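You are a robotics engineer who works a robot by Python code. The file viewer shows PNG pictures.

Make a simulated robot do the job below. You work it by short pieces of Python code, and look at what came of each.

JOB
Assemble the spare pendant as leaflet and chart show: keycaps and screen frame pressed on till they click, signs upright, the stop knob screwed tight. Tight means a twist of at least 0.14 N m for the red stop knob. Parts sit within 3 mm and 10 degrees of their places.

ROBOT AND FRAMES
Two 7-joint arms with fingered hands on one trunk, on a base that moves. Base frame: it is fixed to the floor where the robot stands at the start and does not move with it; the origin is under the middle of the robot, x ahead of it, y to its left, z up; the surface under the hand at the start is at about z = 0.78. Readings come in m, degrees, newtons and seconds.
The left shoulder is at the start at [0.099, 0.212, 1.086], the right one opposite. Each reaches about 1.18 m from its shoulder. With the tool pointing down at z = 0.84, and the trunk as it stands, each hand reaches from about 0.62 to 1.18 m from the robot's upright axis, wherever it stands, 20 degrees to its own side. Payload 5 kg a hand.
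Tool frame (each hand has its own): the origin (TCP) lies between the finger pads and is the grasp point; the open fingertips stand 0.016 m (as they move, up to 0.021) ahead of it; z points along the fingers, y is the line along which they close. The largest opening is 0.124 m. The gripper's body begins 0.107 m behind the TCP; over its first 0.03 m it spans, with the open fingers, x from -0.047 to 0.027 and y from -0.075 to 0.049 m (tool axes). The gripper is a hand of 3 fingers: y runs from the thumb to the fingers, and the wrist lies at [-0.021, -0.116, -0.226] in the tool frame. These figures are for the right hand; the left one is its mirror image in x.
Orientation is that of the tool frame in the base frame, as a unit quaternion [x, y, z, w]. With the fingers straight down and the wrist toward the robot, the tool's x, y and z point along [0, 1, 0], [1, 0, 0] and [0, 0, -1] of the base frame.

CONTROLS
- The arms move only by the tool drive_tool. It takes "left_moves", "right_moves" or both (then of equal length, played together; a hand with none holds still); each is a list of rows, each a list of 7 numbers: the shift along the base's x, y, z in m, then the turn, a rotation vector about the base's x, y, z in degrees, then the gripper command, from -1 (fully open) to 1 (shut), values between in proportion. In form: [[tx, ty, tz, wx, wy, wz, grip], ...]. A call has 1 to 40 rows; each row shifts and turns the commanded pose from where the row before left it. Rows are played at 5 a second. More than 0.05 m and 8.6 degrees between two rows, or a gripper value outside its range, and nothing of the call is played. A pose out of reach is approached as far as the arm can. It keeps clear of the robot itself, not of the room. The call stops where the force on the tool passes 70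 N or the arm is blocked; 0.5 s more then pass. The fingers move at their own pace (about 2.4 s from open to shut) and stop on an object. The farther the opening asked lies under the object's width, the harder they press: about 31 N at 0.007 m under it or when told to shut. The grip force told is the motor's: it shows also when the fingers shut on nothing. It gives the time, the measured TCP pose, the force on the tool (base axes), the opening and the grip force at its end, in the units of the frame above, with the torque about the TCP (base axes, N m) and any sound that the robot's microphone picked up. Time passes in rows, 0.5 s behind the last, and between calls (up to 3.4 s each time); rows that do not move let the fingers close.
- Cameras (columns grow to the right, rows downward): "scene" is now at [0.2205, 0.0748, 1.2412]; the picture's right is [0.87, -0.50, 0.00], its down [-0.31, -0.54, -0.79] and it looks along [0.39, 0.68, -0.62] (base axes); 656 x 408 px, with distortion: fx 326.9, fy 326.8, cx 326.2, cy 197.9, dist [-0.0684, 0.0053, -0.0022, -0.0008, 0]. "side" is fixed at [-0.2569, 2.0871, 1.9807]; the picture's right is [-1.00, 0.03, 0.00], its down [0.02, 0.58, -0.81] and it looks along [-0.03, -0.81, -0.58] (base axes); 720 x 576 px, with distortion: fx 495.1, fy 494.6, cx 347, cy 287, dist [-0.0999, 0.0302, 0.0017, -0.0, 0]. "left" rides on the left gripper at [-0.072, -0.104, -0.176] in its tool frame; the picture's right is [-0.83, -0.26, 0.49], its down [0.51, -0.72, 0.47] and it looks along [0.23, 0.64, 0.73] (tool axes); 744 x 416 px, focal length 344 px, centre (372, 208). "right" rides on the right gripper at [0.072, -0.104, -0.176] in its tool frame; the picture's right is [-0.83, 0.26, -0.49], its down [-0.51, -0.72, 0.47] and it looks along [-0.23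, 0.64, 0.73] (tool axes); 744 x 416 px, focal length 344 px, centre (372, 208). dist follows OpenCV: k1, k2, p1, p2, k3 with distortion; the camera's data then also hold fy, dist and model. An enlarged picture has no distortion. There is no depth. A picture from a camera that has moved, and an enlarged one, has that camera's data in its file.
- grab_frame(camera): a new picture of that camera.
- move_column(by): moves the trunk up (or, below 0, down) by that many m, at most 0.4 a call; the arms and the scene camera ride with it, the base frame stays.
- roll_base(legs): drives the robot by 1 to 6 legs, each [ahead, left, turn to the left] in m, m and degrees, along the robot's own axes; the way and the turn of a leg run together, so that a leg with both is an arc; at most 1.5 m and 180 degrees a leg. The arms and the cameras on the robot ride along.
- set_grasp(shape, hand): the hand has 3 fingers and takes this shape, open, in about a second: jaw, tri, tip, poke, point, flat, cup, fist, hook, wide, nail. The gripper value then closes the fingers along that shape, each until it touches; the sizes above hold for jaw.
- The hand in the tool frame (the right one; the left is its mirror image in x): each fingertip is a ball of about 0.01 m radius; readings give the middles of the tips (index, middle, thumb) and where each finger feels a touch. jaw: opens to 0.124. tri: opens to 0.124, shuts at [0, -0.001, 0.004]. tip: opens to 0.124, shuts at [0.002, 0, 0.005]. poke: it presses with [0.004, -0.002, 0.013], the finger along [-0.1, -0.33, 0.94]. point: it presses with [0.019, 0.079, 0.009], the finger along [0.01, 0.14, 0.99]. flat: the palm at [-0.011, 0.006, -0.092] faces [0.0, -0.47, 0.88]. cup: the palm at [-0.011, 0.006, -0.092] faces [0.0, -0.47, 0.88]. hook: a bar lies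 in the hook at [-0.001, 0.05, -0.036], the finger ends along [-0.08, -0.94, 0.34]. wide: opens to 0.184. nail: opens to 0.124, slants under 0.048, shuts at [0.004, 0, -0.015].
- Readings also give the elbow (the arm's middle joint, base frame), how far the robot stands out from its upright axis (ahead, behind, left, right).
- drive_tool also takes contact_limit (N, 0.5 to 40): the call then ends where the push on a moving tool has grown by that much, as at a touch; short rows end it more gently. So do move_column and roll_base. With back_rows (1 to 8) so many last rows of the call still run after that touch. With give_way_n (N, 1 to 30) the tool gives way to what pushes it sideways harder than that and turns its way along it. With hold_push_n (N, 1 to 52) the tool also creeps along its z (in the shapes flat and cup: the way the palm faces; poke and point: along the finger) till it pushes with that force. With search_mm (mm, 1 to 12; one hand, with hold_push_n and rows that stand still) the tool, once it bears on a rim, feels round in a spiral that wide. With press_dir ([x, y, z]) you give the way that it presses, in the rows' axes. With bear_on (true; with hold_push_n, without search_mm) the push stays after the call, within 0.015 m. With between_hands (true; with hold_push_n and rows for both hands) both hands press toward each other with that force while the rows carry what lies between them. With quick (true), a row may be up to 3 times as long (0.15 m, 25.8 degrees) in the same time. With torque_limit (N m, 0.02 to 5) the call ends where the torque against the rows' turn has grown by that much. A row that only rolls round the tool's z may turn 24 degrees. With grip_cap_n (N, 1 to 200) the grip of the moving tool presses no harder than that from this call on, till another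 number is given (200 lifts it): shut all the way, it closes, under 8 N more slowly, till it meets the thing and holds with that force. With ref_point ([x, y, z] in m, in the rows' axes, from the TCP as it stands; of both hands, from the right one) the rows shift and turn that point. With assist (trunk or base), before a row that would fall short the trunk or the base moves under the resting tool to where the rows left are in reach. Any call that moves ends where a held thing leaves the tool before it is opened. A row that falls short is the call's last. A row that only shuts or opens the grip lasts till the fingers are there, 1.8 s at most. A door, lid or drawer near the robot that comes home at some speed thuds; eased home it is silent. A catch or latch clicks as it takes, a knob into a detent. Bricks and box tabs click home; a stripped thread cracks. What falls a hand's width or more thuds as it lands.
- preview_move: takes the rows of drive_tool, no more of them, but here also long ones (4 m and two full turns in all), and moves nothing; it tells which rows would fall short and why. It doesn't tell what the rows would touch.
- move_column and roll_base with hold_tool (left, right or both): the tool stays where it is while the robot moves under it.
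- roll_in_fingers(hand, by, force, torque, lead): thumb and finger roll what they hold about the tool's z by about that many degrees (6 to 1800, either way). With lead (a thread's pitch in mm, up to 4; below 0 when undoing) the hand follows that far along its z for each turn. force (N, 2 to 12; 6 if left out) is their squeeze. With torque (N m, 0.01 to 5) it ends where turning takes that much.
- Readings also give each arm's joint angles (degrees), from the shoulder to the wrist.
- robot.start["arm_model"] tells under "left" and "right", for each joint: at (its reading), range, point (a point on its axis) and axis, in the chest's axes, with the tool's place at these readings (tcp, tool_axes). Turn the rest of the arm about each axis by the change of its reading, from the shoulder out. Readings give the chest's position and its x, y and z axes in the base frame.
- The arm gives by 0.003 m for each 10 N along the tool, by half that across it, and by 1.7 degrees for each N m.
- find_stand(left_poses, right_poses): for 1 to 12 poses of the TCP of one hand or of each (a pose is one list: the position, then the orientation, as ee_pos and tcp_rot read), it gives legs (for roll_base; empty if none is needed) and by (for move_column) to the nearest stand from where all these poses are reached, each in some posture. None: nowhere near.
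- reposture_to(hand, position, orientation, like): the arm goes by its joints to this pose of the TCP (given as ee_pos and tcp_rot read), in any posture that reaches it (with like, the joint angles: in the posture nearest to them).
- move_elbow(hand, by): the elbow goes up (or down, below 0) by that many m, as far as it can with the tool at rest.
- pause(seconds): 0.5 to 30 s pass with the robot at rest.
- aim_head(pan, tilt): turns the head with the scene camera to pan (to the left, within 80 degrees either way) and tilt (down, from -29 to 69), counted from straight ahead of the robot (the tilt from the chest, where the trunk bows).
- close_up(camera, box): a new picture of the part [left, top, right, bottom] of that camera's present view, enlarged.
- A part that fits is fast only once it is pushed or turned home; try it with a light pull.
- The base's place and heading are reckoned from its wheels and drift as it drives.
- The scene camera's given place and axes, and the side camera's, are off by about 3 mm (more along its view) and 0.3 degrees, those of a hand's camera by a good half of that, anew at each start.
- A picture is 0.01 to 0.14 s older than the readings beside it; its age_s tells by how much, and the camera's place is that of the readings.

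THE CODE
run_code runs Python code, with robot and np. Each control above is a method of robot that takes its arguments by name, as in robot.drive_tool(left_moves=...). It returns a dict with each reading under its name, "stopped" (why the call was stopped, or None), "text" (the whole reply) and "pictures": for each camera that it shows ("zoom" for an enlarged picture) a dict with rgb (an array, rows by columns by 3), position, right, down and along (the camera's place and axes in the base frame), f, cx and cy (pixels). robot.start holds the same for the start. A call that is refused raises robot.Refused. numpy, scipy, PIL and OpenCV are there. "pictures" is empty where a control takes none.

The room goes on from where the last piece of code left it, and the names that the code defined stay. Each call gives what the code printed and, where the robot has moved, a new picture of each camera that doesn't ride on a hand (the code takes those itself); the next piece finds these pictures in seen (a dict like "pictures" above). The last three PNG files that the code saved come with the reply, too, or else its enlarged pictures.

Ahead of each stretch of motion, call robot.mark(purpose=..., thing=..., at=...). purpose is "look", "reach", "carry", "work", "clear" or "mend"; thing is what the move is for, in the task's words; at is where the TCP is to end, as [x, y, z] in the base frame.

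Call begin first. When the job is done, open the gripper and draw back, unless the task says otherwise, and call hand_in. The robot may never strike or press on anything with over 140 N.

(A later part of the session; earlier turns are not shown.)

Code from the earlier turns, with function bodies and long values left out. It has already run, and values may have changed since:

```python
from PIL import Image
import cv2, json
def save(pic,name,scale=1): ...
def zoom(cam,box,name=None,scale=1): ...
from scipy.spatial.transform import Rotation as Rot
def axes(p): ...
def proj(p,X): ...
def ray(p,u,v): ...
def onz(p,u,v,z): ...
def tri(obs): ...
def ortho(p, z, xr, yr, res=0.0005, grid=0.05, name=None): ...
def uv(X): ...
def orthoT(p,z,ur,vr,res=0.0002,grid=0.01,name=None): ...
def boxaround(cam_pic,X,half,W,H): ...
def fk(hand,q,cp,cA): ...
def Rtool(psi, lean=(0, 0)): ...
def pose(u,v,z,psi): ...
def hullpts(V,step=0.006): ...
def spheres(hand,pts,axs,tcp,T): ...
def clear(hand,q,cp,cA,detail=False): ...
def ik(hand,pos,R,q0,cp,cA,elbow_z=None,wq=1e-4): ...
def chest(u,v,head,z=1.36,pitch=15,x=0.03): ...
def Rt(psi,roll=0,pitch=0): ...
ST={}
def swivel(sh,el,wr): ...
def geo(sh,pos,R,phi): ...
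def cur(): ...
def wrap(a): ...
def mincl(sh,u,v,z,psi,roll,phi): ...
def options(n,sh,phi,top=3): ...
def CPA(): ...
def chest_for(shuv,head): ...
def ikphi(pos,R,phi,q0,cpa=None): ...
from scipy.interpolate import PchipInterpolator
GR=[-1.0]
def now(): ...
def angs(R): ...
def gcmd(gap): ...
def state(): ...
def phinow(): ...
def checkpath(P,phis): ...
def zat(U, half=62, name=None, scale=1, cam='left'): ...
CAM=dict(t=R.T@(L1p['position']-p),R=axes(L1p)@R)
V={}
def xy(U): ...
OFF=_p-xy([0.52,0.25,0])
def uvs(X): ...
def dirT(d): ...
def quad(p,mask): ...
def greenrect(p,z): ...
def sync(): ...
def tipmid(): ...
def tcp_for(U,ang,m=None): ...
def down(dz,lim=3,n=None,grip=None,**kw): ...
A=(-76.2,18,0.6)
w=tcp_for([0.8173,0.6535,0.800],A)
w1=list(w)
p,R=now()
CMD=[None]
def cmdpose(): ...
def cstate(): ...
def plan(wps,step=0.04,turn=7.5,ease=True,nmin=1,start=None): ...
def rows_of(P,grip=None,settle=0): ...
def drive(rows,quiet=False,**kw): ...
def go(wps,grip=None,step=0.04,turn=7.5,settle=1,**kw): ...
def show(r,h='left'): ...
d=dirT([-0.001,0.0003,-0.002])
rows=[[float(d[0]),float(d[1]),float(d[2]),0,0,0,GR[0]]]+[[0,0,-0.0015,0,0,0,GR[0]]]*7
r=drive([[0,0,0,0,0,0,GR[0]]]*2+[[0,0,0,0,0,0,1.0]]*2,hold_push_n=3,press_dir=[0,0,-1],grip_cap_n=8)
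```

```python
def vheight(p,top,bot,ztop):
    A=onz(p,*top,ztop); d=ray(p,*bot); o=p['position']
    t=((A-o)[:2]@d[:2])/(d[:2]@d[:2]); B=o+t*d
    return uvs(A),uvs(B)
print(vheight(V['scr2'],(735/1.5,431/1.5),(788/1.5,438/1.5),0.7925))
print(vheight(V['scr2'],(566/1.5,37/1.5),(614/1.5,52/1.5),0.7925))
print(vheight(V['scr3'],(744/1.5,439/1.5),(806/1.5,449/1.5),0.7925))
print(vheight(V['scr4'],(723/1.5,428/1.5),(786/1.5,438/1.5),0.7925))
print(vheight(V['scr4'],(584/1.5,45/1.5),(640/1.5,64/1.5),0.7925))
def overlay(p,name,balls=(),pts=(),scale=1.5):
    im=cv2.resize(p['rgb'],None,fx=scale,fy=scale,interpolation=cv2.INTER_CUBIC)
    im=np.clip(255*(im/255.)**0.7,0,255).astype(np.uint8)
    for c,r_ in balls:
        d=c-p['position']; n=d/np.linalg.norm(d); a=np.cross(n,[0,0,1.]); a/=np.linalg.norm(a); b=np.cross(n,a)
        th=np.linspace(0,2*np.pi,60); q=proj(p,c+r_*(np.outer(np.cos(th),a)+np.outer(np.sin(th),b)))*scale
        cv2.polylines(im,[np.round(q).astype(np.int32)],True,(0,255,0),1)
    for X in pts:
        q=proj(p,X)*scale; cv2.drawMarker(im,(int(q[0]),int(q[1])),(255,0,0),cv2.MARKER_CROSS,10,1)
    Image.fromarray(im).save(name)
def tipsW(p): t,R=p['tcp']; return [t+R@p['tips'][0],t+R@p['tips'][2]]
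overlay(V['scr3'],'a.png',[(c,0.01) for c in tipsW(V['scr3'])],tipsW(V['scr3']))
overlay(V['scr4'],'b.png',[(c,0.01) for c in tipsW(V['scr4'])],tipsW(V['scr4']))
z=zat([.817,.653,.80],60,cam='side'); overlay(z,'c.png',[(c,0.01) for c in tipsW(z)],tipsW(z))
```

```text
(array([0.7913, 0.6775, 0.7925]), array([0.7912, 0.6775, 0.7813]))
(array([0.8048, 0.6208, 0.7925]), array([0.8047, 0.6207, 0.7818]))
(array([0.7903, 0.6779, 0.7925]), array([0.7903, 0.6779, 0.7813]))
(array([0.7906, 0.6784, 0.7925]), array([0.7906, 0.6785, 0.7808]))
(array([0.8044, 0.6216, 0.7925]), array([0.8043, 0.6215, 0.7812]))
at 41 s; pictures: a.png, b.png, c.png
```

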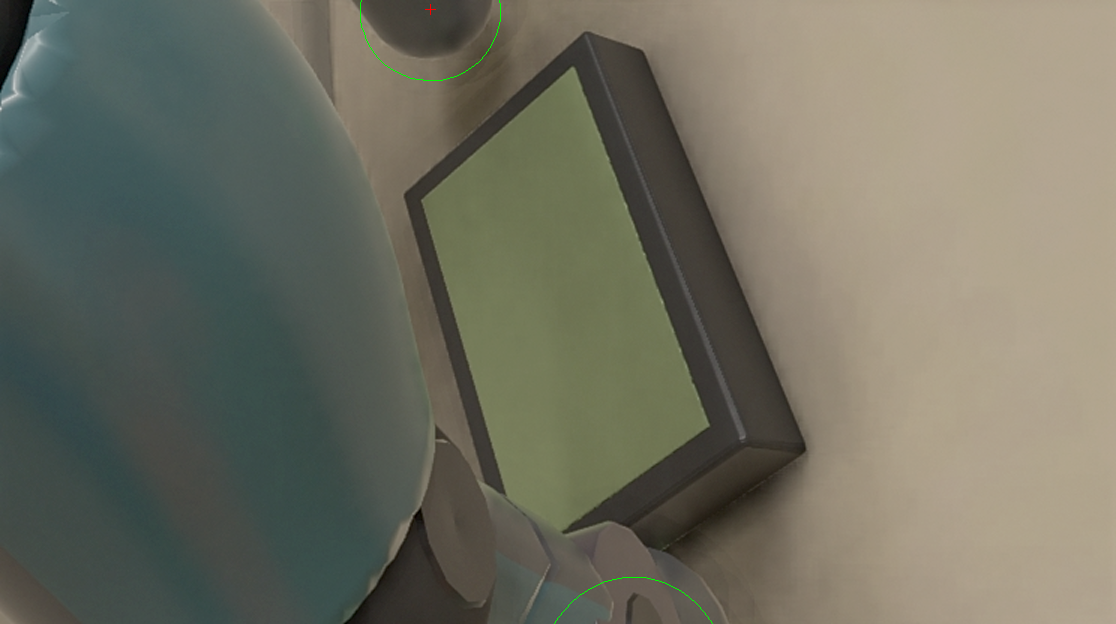

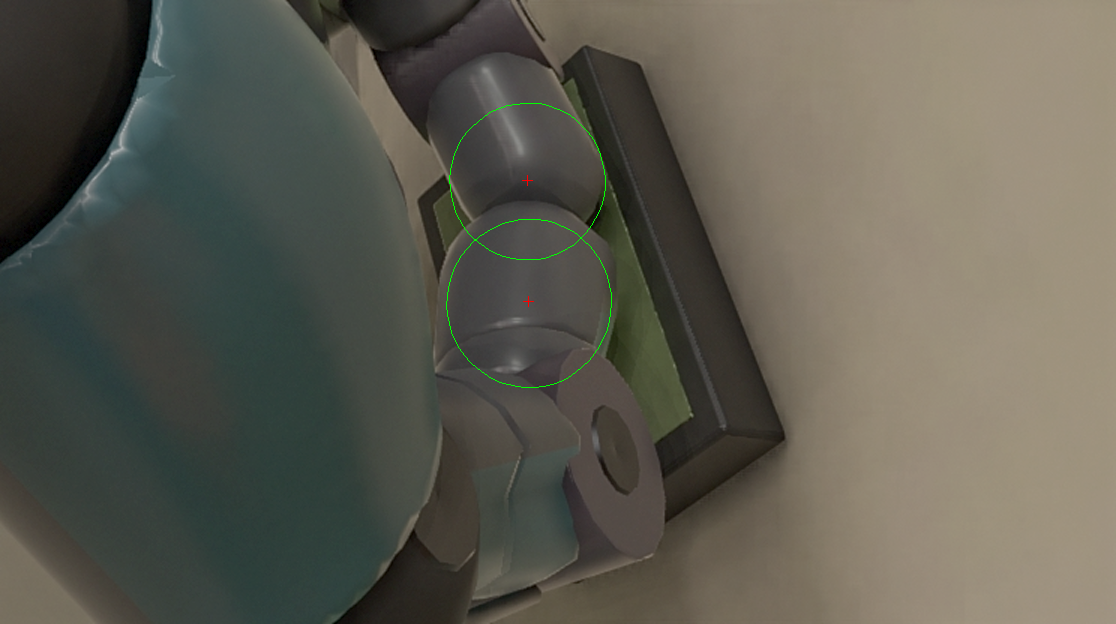

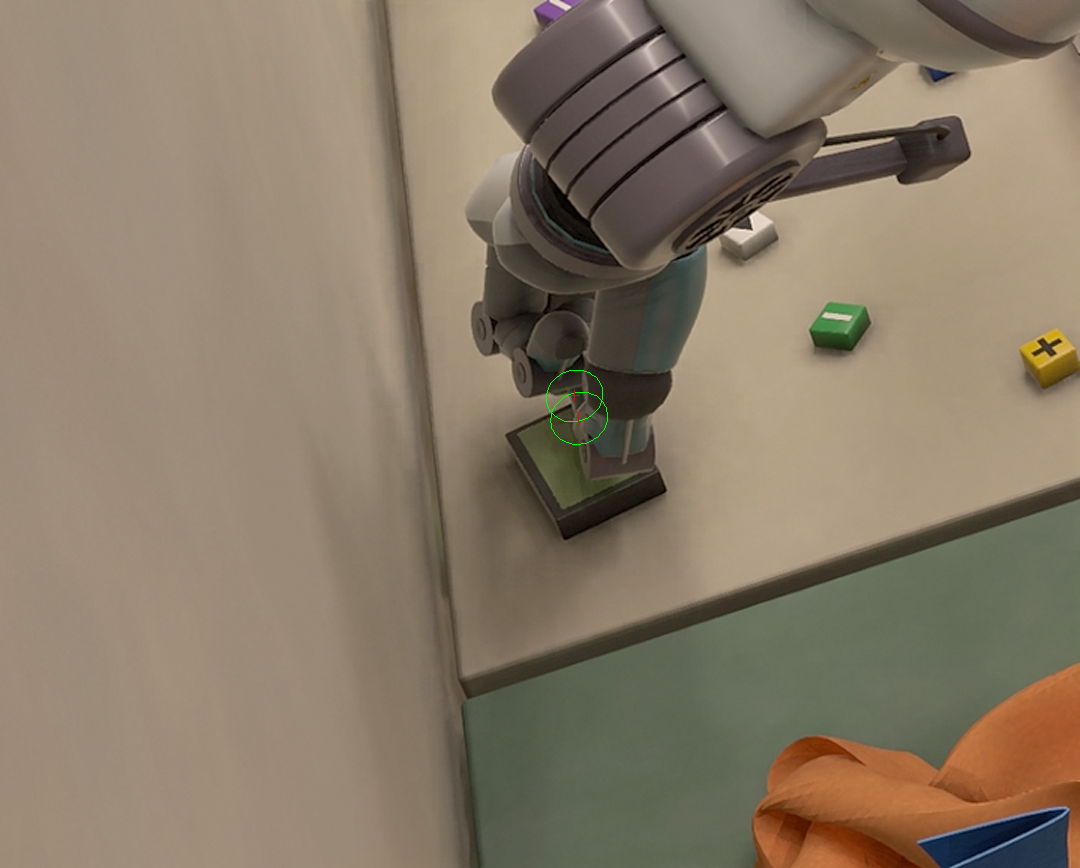

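```python
robot.mark(purpose='mend',thing='screen',at=[float(x) for x in xy([0.8155,0.654,0.796])])
r=go([[0.812,0.654,0.818,-76.2,21,0.6]],step=0.02,settle=0)
r=robot.set_grasp(shape='tip',hand='left'); show(r); GR[0]=-1.0; print(r['left_fingertips'])
A=(-76.2,21,0.6)
w=tcp_for([0.8166,0.654,0.800],A,[0,-0.0007,0.0045])
P=plan([w],step=0.003,ease=False)
r=drive(rows_of(P,gcmd(0.072),2),grip_cap_n=200); print(r['left_fingertips'])
V['scr5']=zat([.817,.653,.795],130); overlay(V['scr5'],'a.png',[(c,0.01) for c in tipsW(V['scr5'])],tipsW(V['scr5']))
```

```text
t 41.8 stop None uvz [0.8116 0.6551 0.8185] Fuvz [-0.  -0.3 -0.1] T [-0.01, -0.03, 0.0] gap 0.0 gf 7.3
   angs [-76.3  20.9   0.6] err [-0.4  1.1  0.5] q [86, 62, -101, 66, 140, -40, -110] phi 110 [0.095, 0.521, 0.022]
t 42.7 stop None uvz [0.812  0.6551 0.8184] Fuvz [-0.8  0.   0.2] T [0.01, -0.01, -0.01] gap 0.1138 gf 0.1
[[0.0, 0.0671, 0.0041], [0.0123, -0.0043, -0.0569], [-0.001, -0.0668, 0.0042]]
t 44.4 stop None uvz [0.8153 0.6531 0.805 ] Fuvz [-0.2  1.1 -0.4] T [0.03, 0.03, -0.03] gap 0.0714 gf 0.1
  > left_mean force: [-0.11, 0.06, -0.33]
  > right_mean force: [-0.07, 0.13, -0.33]
   angs [-76.2  21.2   0.8] err [0.1 0.2 0.8] q [84, 61, -99, 65, 140, -39, -112] phi 110 [0.085, 0.52, 0.019]
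[[0.0006, 0.0452, 0.0054], [0.0123, -0.0043, -0.0569], [-0.0004, -0.0461, 0.0039]]
at 44 s; pictures: scene, side, a.png
```

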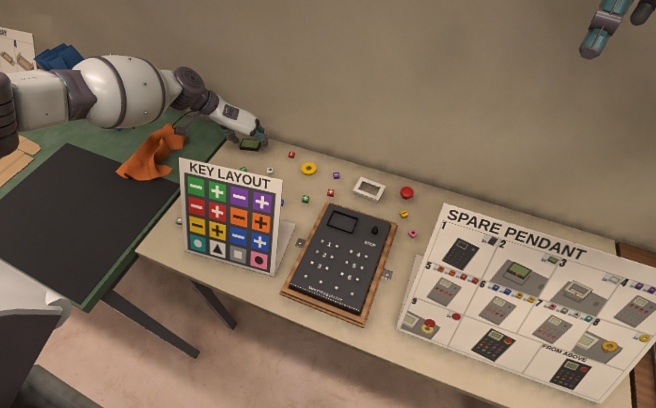

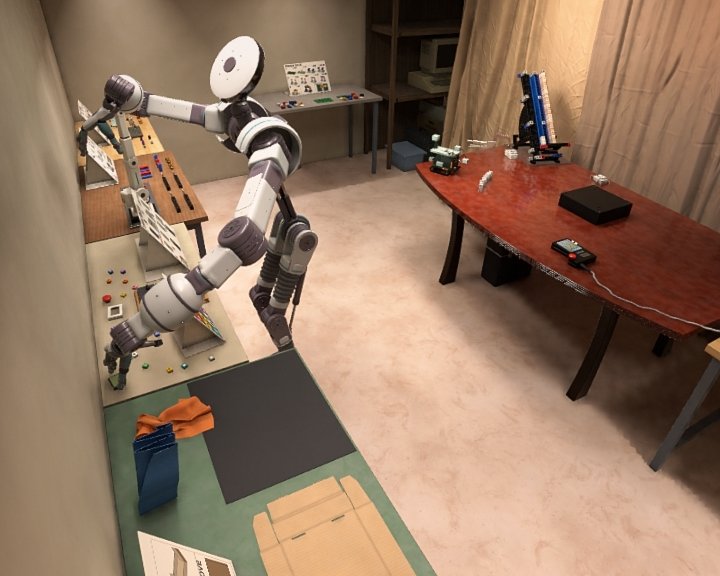

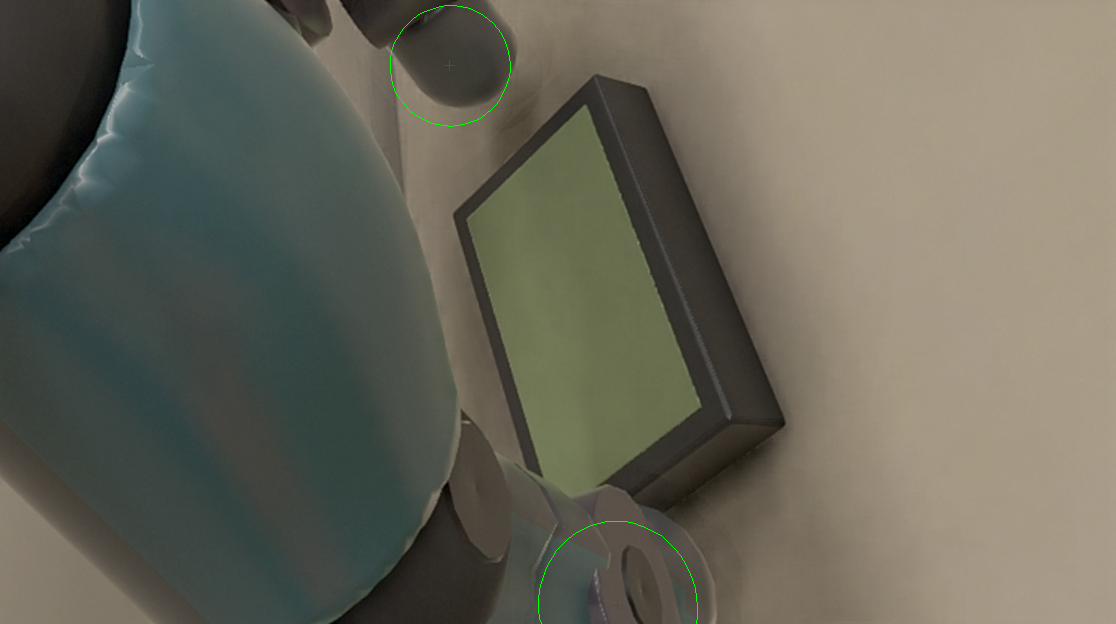

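```python
r=drive([[0,0,-0.003,0,0,0,GR[0]]]*2+[[0,0,-0.0012,0,0,0,GR[0]]]*8,contact_limit=3)
r=drive([[0,0,0,0,0,0,GR[0]]]*3+[[0,0,0,0,0,0,gcmd(0.050)]]*2,hold_push_n=3,press_dir=[0,0,-1],grip_cap_n=8); print(r['left_fingertips'])
V['scr6']=zat([.817,.653,.795],130); overlay(V['scr6'],'a.png',[(c,0.01) for c in tipsW(V['scr6'])],tipsW(V['scr6']))
zoom('scene',[215,105,285,165],'b.png',1.3)
```

```text
t 46.4 stop stopped in row 7 (left hand): the force on the tool changed by as much as was asked; the commanded pose now lies on the row's line, as far along as the tool got uvz [0.8153 0.6551 0.7969] Fuvz [0.5 1.1 1.4] T [-0.04, -0.01, 0.02] gap 0.0715 gf 0.1
  > left_touch: [[-0.004, 0.0499, 0.0163], -, -]
  > stopped in row 7 (left hand): the force on the tool changed by as much as was asked; the commanded pose now lies on the row's line, as far along as the tool got
   angs [-76.2  21.2   0.7] err None q [84, 60, -100, 64, 142, -39, -113] phi 111 [0.081, 0.52, 0.019]
t 48.3 stop None uvz [0.8156 0.653  0.7969] Fuvz [0.7 0.4 4. ] T [-0.12, -0.07, 0.03] gap 0.0555 gf 8.0
  > left_mean force: [0.28, -0.28, 2.54]
  > left_touch: [[-0.0006, 0.0347, 0.0096], -, [-0.0004, -0.0295, 0.0051]]
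  > right_mean force: [0.15, -0.28, 0.0]
   angs [-76.   21.3   0.4] err None q [83, 60, -100, 64, 142, -39, -114] phi 111 [0.081, 0.52, 0.019]
[[0.0001, 0.0379, 0.0045], [0.0125, -0.0042, -0.0666], [0.0005, -0.0384, 0.0033]]
at 48 s; pictures: scene, side, a.png, b.png
```

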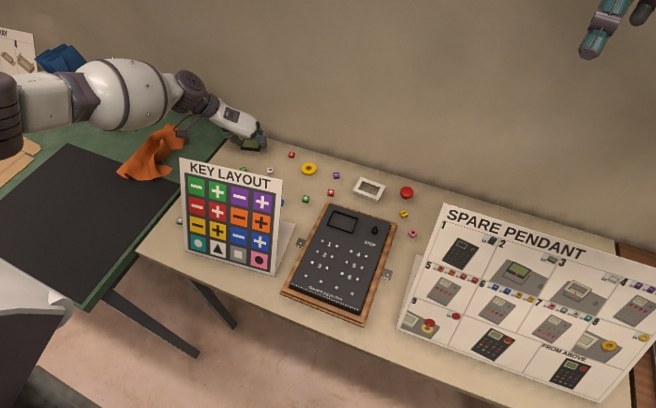

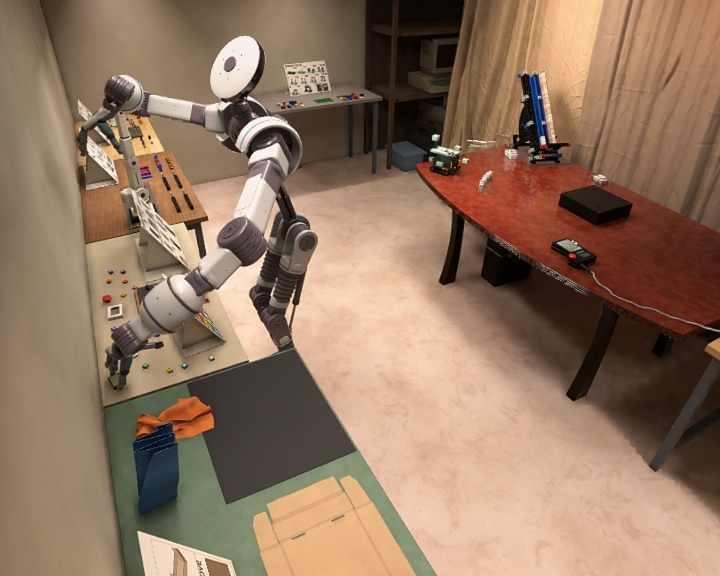

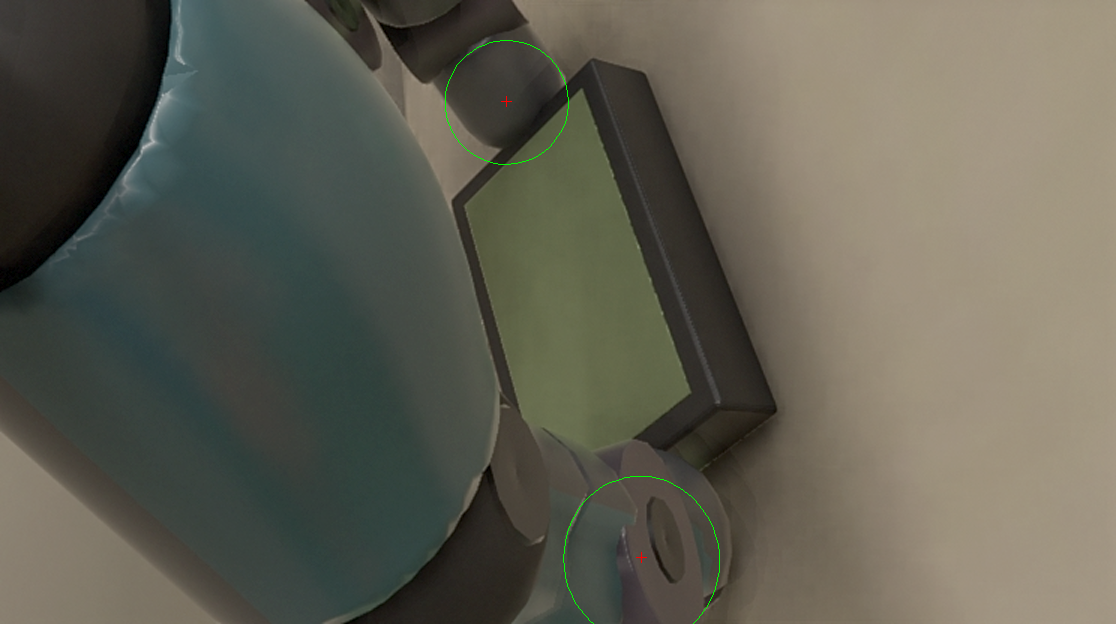

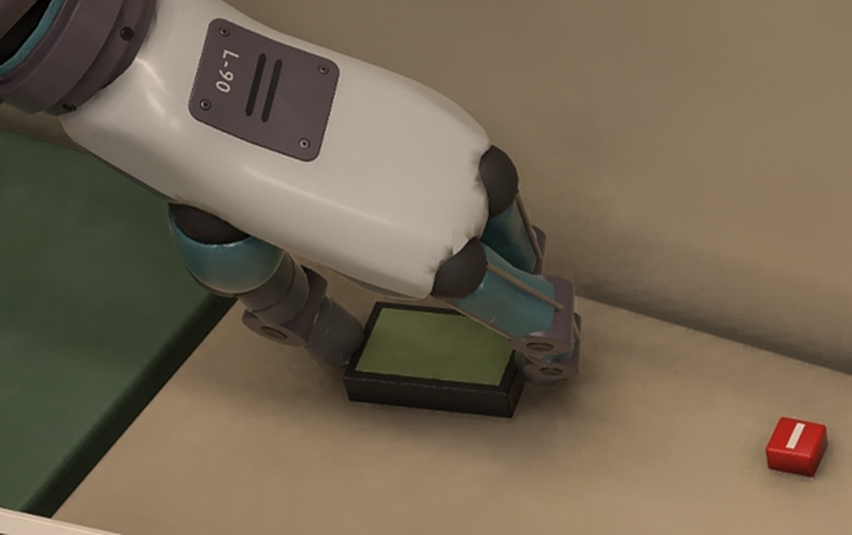

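```python
robot.mark(purpose='carry',thing='screen',at=[float(x) for x in xy([0.637,0.28,0.835])])
s0=cstate()
w1=s0.copy(); w1[2]+=0.016; w2=s0.copy(); w2[2]+=0.05; w2[0]-=0.012
r=go([w1,w2],step=0.012); print(r['left_fingertips'])
V['scr7']=zat(cstate()[:3],130); overlay(V['scr7'],'a.png')
```

```text
t 50.1 stop None uvz [0.8054 0.6542 0.8447] Fuvz [ 0.6  0.6 -1. ] T [-0.01, 0.02, 0.0] gap 0.0551 gf 8.4
  > left_touch: [[0.0002, 0.0302, 0.004], -, [-0.0013, -0.0298, 0.0045]]
   angs [-76.6  21.    0.4] err [ 1.8  1.2 -2.2] q [89, 65, -103, 70, 139, -40, -108] phi 110 [0.11, 0.52, 0.031]
[[0.0001, 0.0379, 0.0045], [0.0133, -0.0029, -0.0704], [0.0005, -0.0384, 0.0033]]
at 50 s; pictures: scene, side, a.png
```

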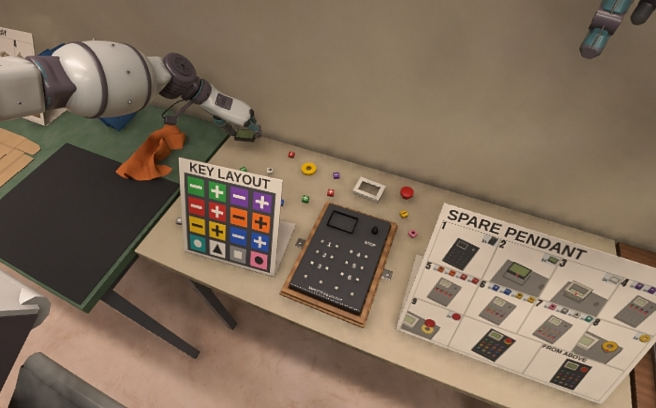

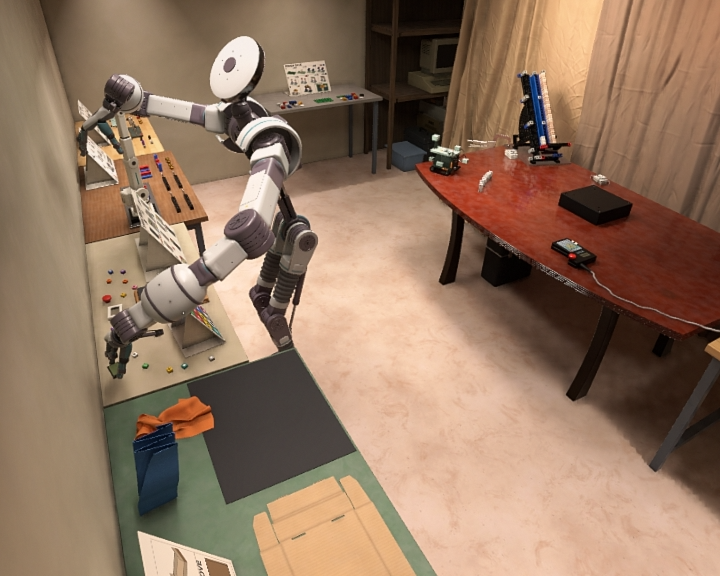

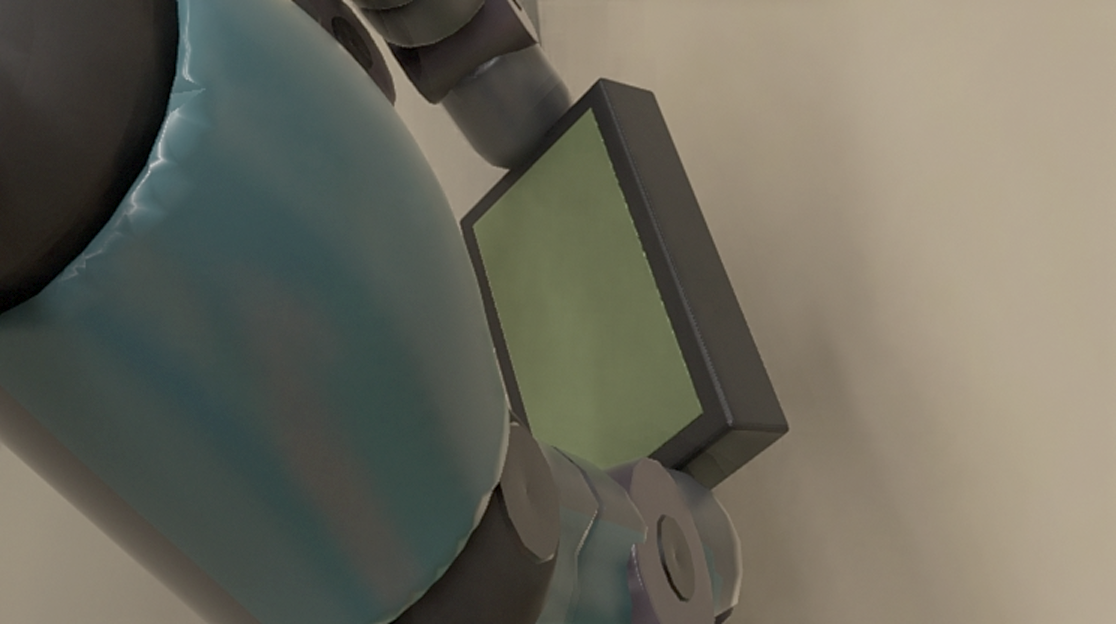

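```python
def camtcp(p):
    R=axes(p).T@CAM['R']; return p['position']-R@CAM['t'],R
for k in ('scr1','scr2','scr3','scr4','scr5','scr6','scr7'):
    p=V[k]; t,R=p['tcp']; print(k,R.T@(p['position']-t),Rot.from_matrix((axes(p)@R)@CAM['R'].T).as_rotvec(degrees=True))
wps=[[0.77,0.56,0.92,-55,21,0.4],[0.70,0.36,0.93,15,21,0.4],[0.645,0.285,0.90,75,21,0.4],[0.64,0.28,0.875,90,21,0.4]]
P=plan(wps,step=0.03,turn=7); print(len(P))
for k,v in checkpath(P,(95,110,125)).items(): print(k,v)
rows=rows_of(P,None,1); print(robot.preview_move(left_moves=rows)['text'])
q=np.array(ST['left_joint angles'])
for w in P[::2]:
    q,e=ikphi(xy(w[:3]),Rt(*w[3:]),112,q); print(np.round(w,2),np.round(q))
```

```text
scr1 [-0.074  -0.1038 -0.1783] [0. 0. 0.]
scr2 [-0.0727 -0.106  -0.1762] [-0.072  -0.0883  0.128 ]
scr3 [-0.0732 -0.1054 -0.1776] [-0.0479  0.1214  0.0646]
scr4 [-0.0728 -0.1061 -0.1772] [-0.0514  0.0878 -0.0311]
scr5 [-0.0735 -0.1056 -0.1754] [-0.0695  0.0745  0.0232]
scr6 [-0.0725 -0.1042 -0.1753] [ 0.0495  0.0707 -0.0444]
scr7 [-0.0742 -0.1038 -0.178 ] [0.1588 0.022  0.0597]
27
95 {'chart': (0.048, 'hand', 6), 'leaf': (0.053, 'wrist', 23), 'wall': (0.034, 'hand', 0)}
110 {'chart': (0.048, 'hand', 6), 'leaf': (0.054, 'wrist', 23), 'wall': (0.034, 'hand', 0)}
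125 {'chart': (0.048, 'hand', 6), 'leaf': (0.055, 'wrist', 23), 'wall': (0.034, 'hand', 0)}
every row is in reach
left fingertips at the last pose, as now bent (base frame): [[0.457, 0.549, 0.868], [0.487, 0.518, 0.944], [0.488, 0.48, 0.87]]
[  0.8    0.64   0.86 -74.06  21.28   0.4 ] [  95.   66. -110.   75.  140.  -36. -105.]
[  0.79   0.6    0.9  -65.63  21.1    0.4 ] [ 106.   69. -119.   88.  125.  -26.  -80.]
[  0.77   0.56   0.92 -53.89  21.     0.4 ] [ 114.   70. -126.  100.   85.  -20.  -29.]
[  0.75   0.51   0.92 -40.41  21.     0.4 ] [ 116.   67. -129.  109.   46.  -29.   23.]
[  0.74   0.46   0.93 -26.93  21.     0.4 ] [ 116.   63. -128.  115.   33.  -44.   49.]
[  0.73   0.43   0.93 -13.45  21.     0.4 ] [ 114.   56. -127.  118.   32.  -59.   67.]
[ 0.71  0.39  0.93  0.03 21.    0.4 ] [ 113.   50. -126.  119.   36.  -73.   81.]
[ 0.7   0.36  0.93 13.51 21.    0.4 ] [ 112.   43. -124.  118.   43.  -83.   94.]
[ 0.69  0.34  0.93 26.99 21.    0.4 ] [ 111.   38. -123.  115.   51.  -91.  106.]
[ 0.67  0.32  0.92 40.47 21.    0.4 ] [ 110.   33. -122.  112.   60.  -97.  117.]
[ 0.66  0.3   0.92 53.94 21.    0.4 ] [ 109.   30. -121.  109.   70. -100.  129.]
[ 0.65  0.29  0.91 67.42 21.    0.4 ] [ 108.   27. -121.  104.   78. -102.  139.]
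[ 0.64  0.28  0.89 80.9  21.    0.4 ] [ 107.   26. -120.  100.   86. -102.  148.]
[ 0.64  0.28  0.88 90.   21.    0.4 ] [ 105.   26. -120.   97.   91. -101.  154.]
at 50 s; pictures: scene, side
```

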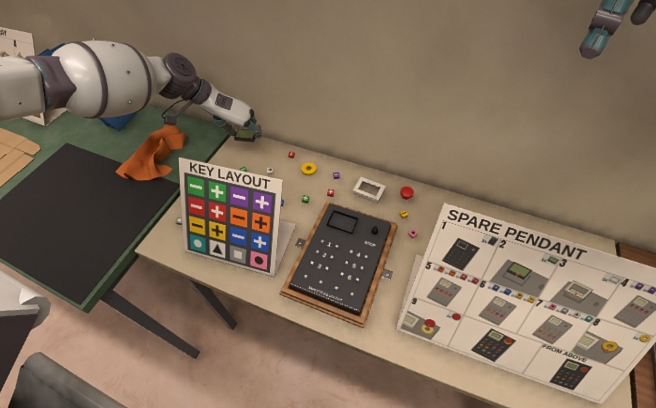

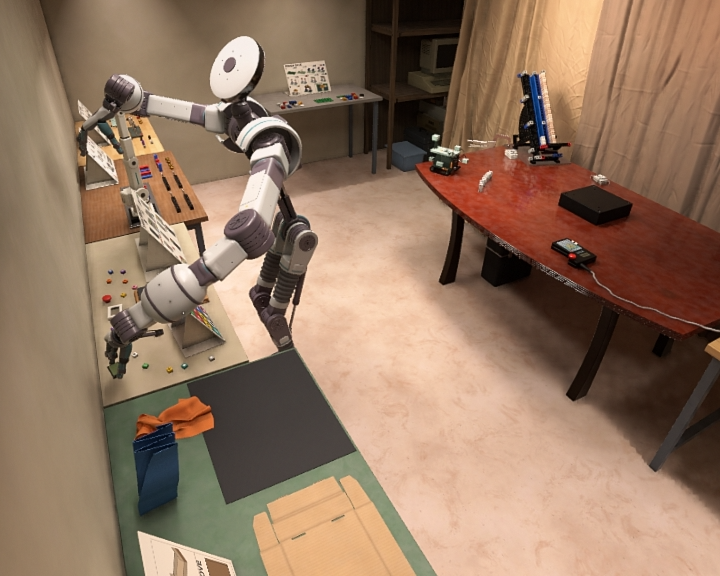

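```python
CAM['t']=np.array([-0.0732,-0.1051,-0.1769]); CAM['R']=CAM['R']@Rot.from_rotvec([0,0,0]).as_matrix()
r=drive(rows)
r=robot.grab_frame(camera='left'); V['pk0']=r['pictures']['left']; save(V['pk0'],'a.png',1.5)
V['pk1']=zat([0.63,0.28,0.835],140); overlay(V['pk1'],'b.png')
V['pk1s']=zat([0.53,0.25,0.82],140); overlay(V['pk1s'],'c.png')
```

```text
t 56.1 stop None uvz [0.6413 0.2821 0.8735] Fuvz [ 0.3 -0.3  0.5] T [-0.01, 0.04, 0.0] gap 0.0546 gf 8.1
  > left_touch: [[0.0, 0.0296, 0.0053], -, [-0.0015, -0.0299, 0.0053]]
   angs [89.7 20.7  0.8] err [ 1.3  2.1 -1.5] q [101, 27, -115, 96, 87, -104, 153] phi 107 [0.065, 0.062, 0.075]
at 56 s; pictures: scene, side, a.png, b.png, c.png
```

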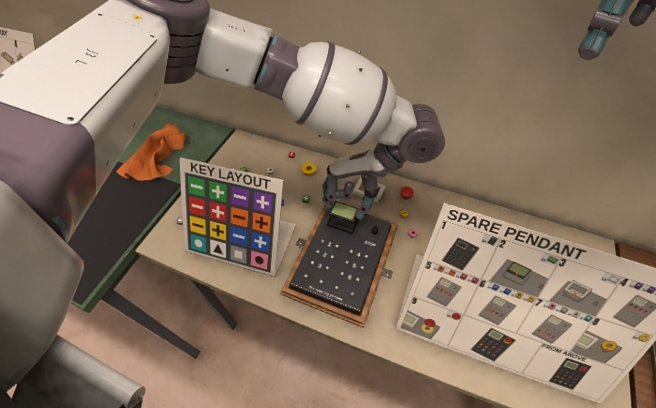

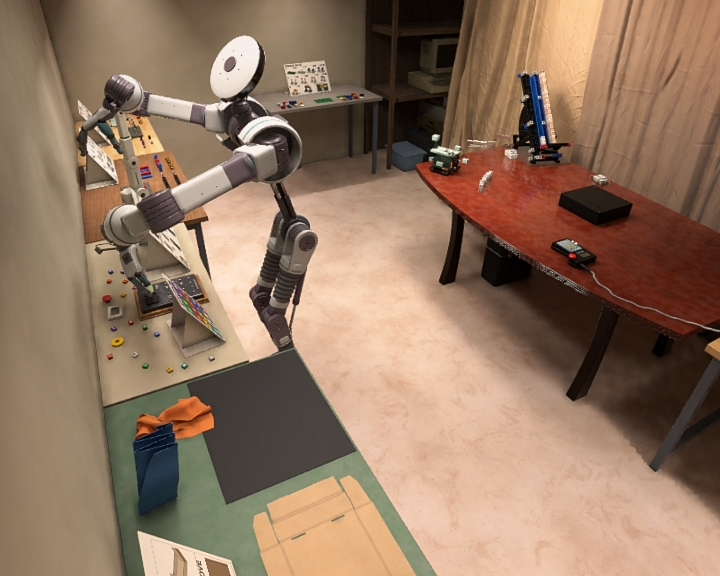

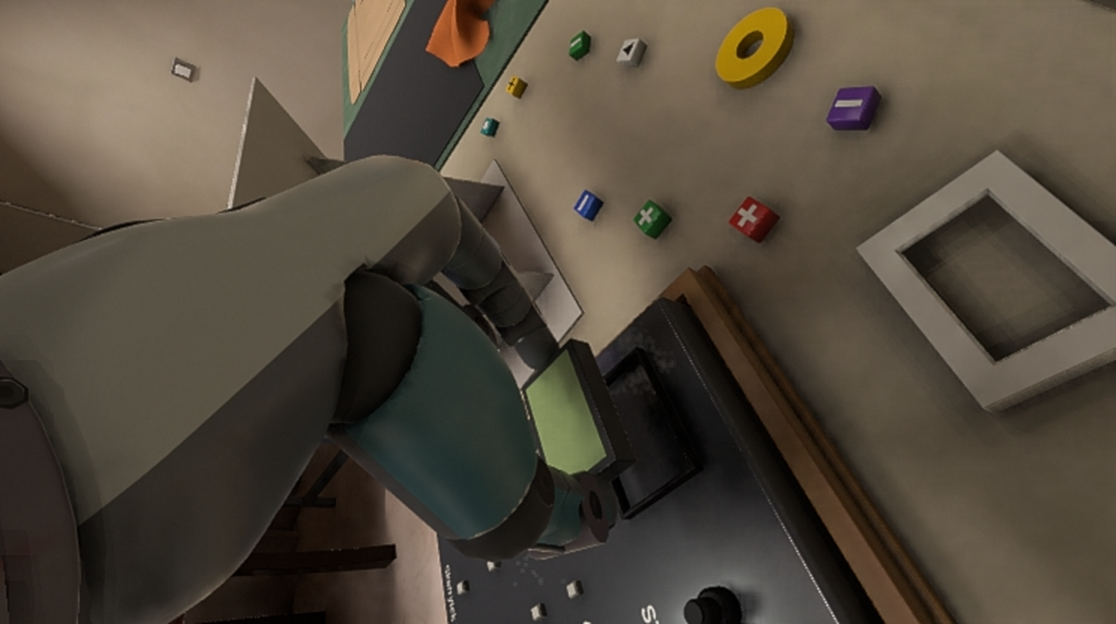

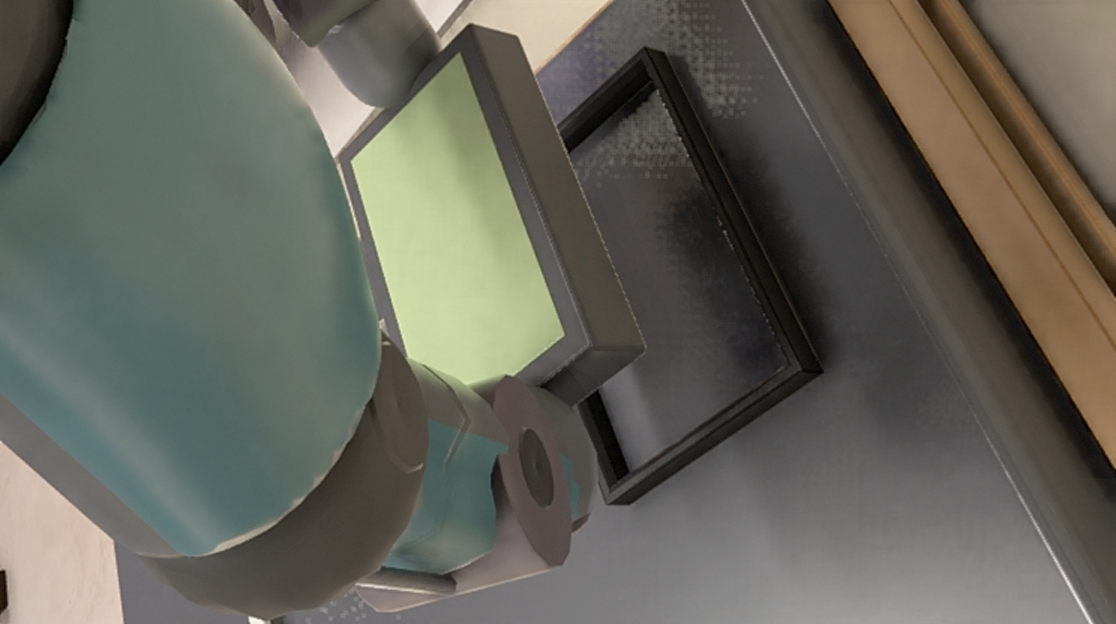

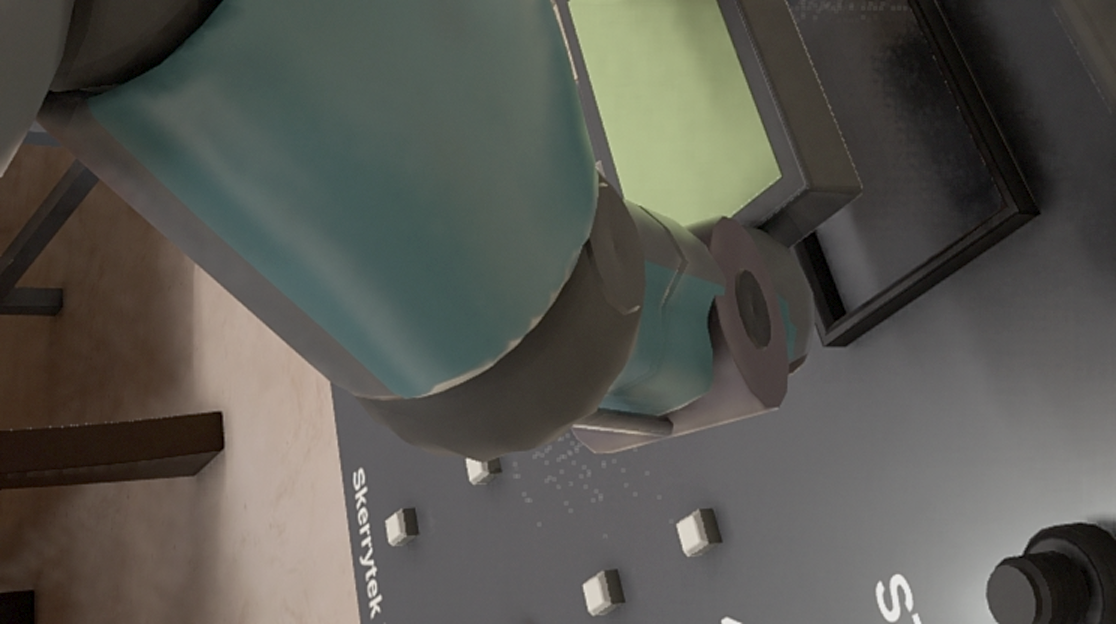

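```python
V['pk2']=zat([0.64,0.275,0.82],75); overlay(V['pk2'],'a.png')
V['pkS']=zat([0.635,0.26,0.835],55,cam='scene'); overlay(V['pkS'],'b.png')
V['pkS2']=zat([0.53,0.25,0.82],70,cam='scene')
V['pkD']=zat([0.635,0.26,0.835],60,cam='side'); overlay(V['pkD'],'c.png')
```

```text
at 56 s; pictures: a.png, b.png, c.png
```

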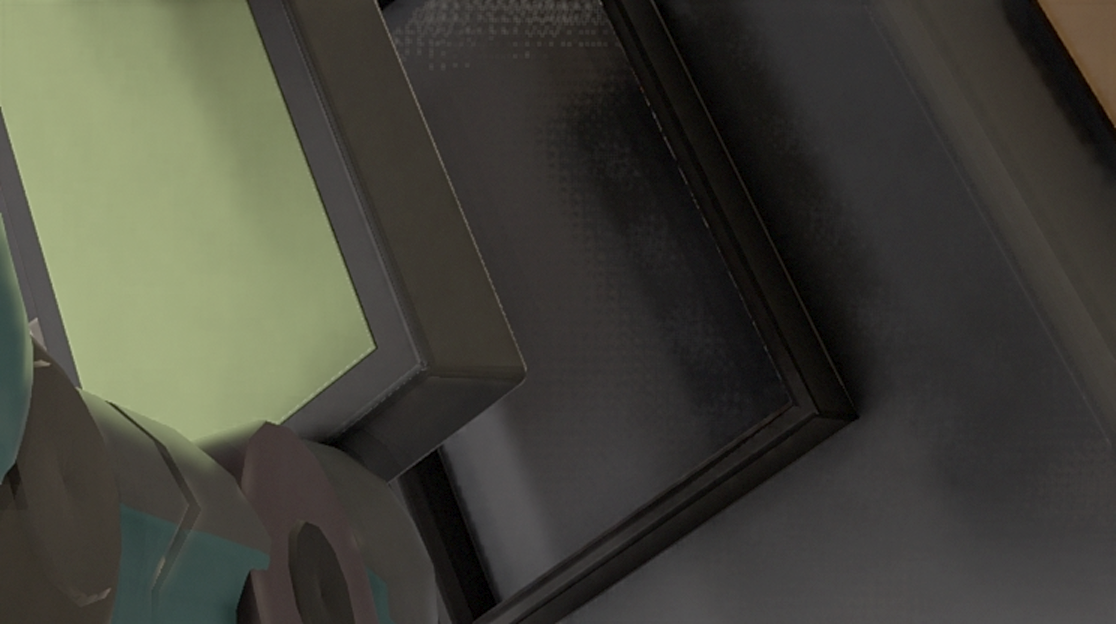

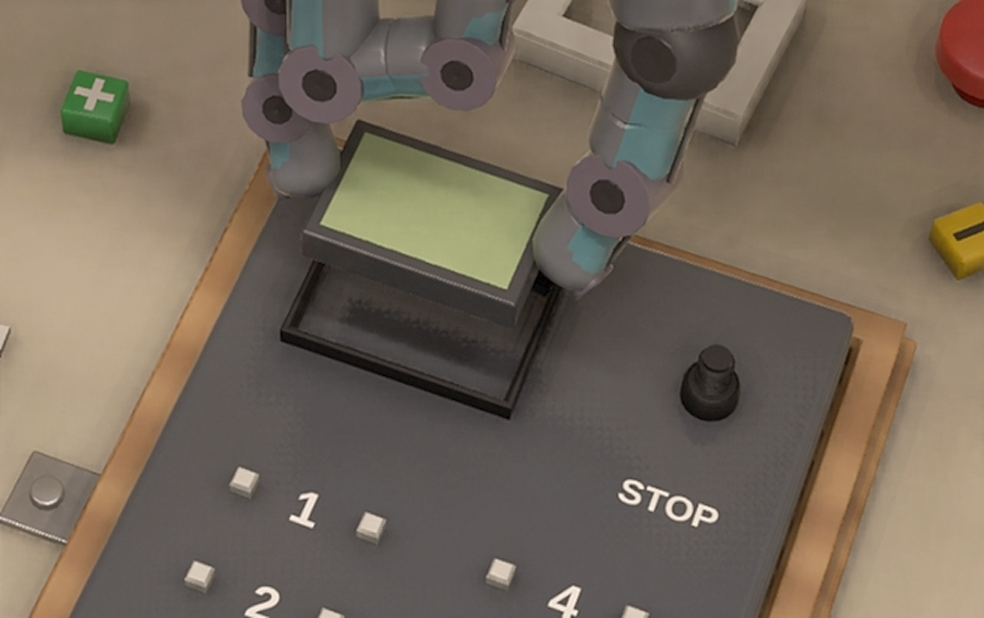

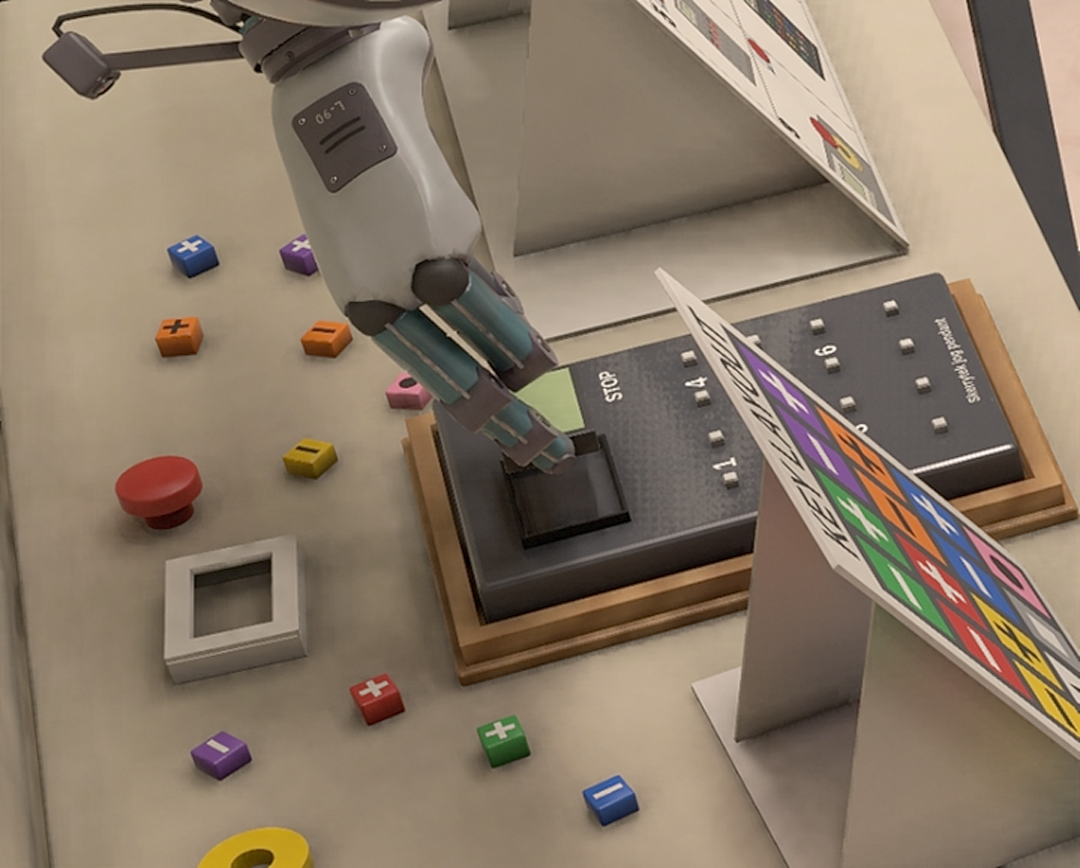

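```python
def T2(*obs):
    X,e=tri([(V[k],a/1.5,b/1.5) for k,a,b in obs]); return uvs(X),np.round(np.array(e)*1000,1)
for n,o in dict(gFL=[('pk1',463,54),('pkS',367,133)],gFR=[('pk1',565,337),('pkS',551,192)],gNL=[('pk1',350,160),('pkS',319,224)],
   rimNR=[('pk1',610,502),('pkS',510,408)],rimNRb=[('pk1',629,504),('pkS',510,417)],stud=[('pk1s',1011,592),('pkS',716,358)],s13=[('pk1s',692,534),('pkS',501,571)]).items(): print(n,*T2(*o))
for z in (0.820,0.822,0.824):
    print(z,[uvs(onz(V['pk1'],a/1.5,b/1.5,z))[:2] for a,b in [(644,46),(803,371),(610,502)]],[uvs(onz(V['pkS'],a/1.5,b/1.5,z))[:2] for a,b in [(281,332),(510,408)]])
print(camtcp(V['pk1'])[0],uvs(camtcp(V['pk1'])[0]),angs(camtcp(V['pk1'])[1]))
def gam(im,g=0.55): return np.clip(255*(im/255.)**g,0,255).astype(np.uint8)
Image.fromarray(gam(orthoT(V['pk1'],0.822,[0.60,0.68],[0.23,0.33],res=0.0001,grid=0.01))).save('a.png')
Image.fromarray(gam(orthoT(V['pkS'],0.822,[0.60,0.68],[0.23,0.33],res=0.0001,grid=0.01))).save('b.png')
```

```text
gFL [0.6547 0.3061 0.8692] [2.6 2.6]
gFR [0.6546 0.2543 0.8693] [2.8 2.8]
gNL [0.6224 0.3073 0.8689] [2.8 2.8]
rimNR [0.6148 0.2491 0.8234] [3.3 3.3]
rimNRb [0.6148 0.2488 0.8187] [3.3 3.3]
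stud [0.6417 0.2018 0.8371] [3.6 3.6]
s13 [0.5683 0.2351 0.8217] [3.3 3.3]
0.82 [array([0.6579, 0.3222]), array([0.6585, 0.2538]), array([0.6119, 0.2539])] [array([0.6146, 0.3129]), array([0.6158, 0.2464])]
0.822 [array([0.659 , 0.3207]), array([0.6597, 0.253 ]), array([0.6135, 0.2531])] [array([0.6134, 0.3124]), array([0.6146, 0.2461])]
0.824 [array([0.6602, 0.3192]), array([0.6608, 0.2522]), array([0.6152, 0.2524])] [array([0.6123, 0.312 ]), array([0.6134, 0.2458])]
[0.4733 0.5161 0.8742] [0.6394 0.2823 0.8742] [89.7884 20.8027  0.4573]
at 56 s; pictures: a.png, b.png
```

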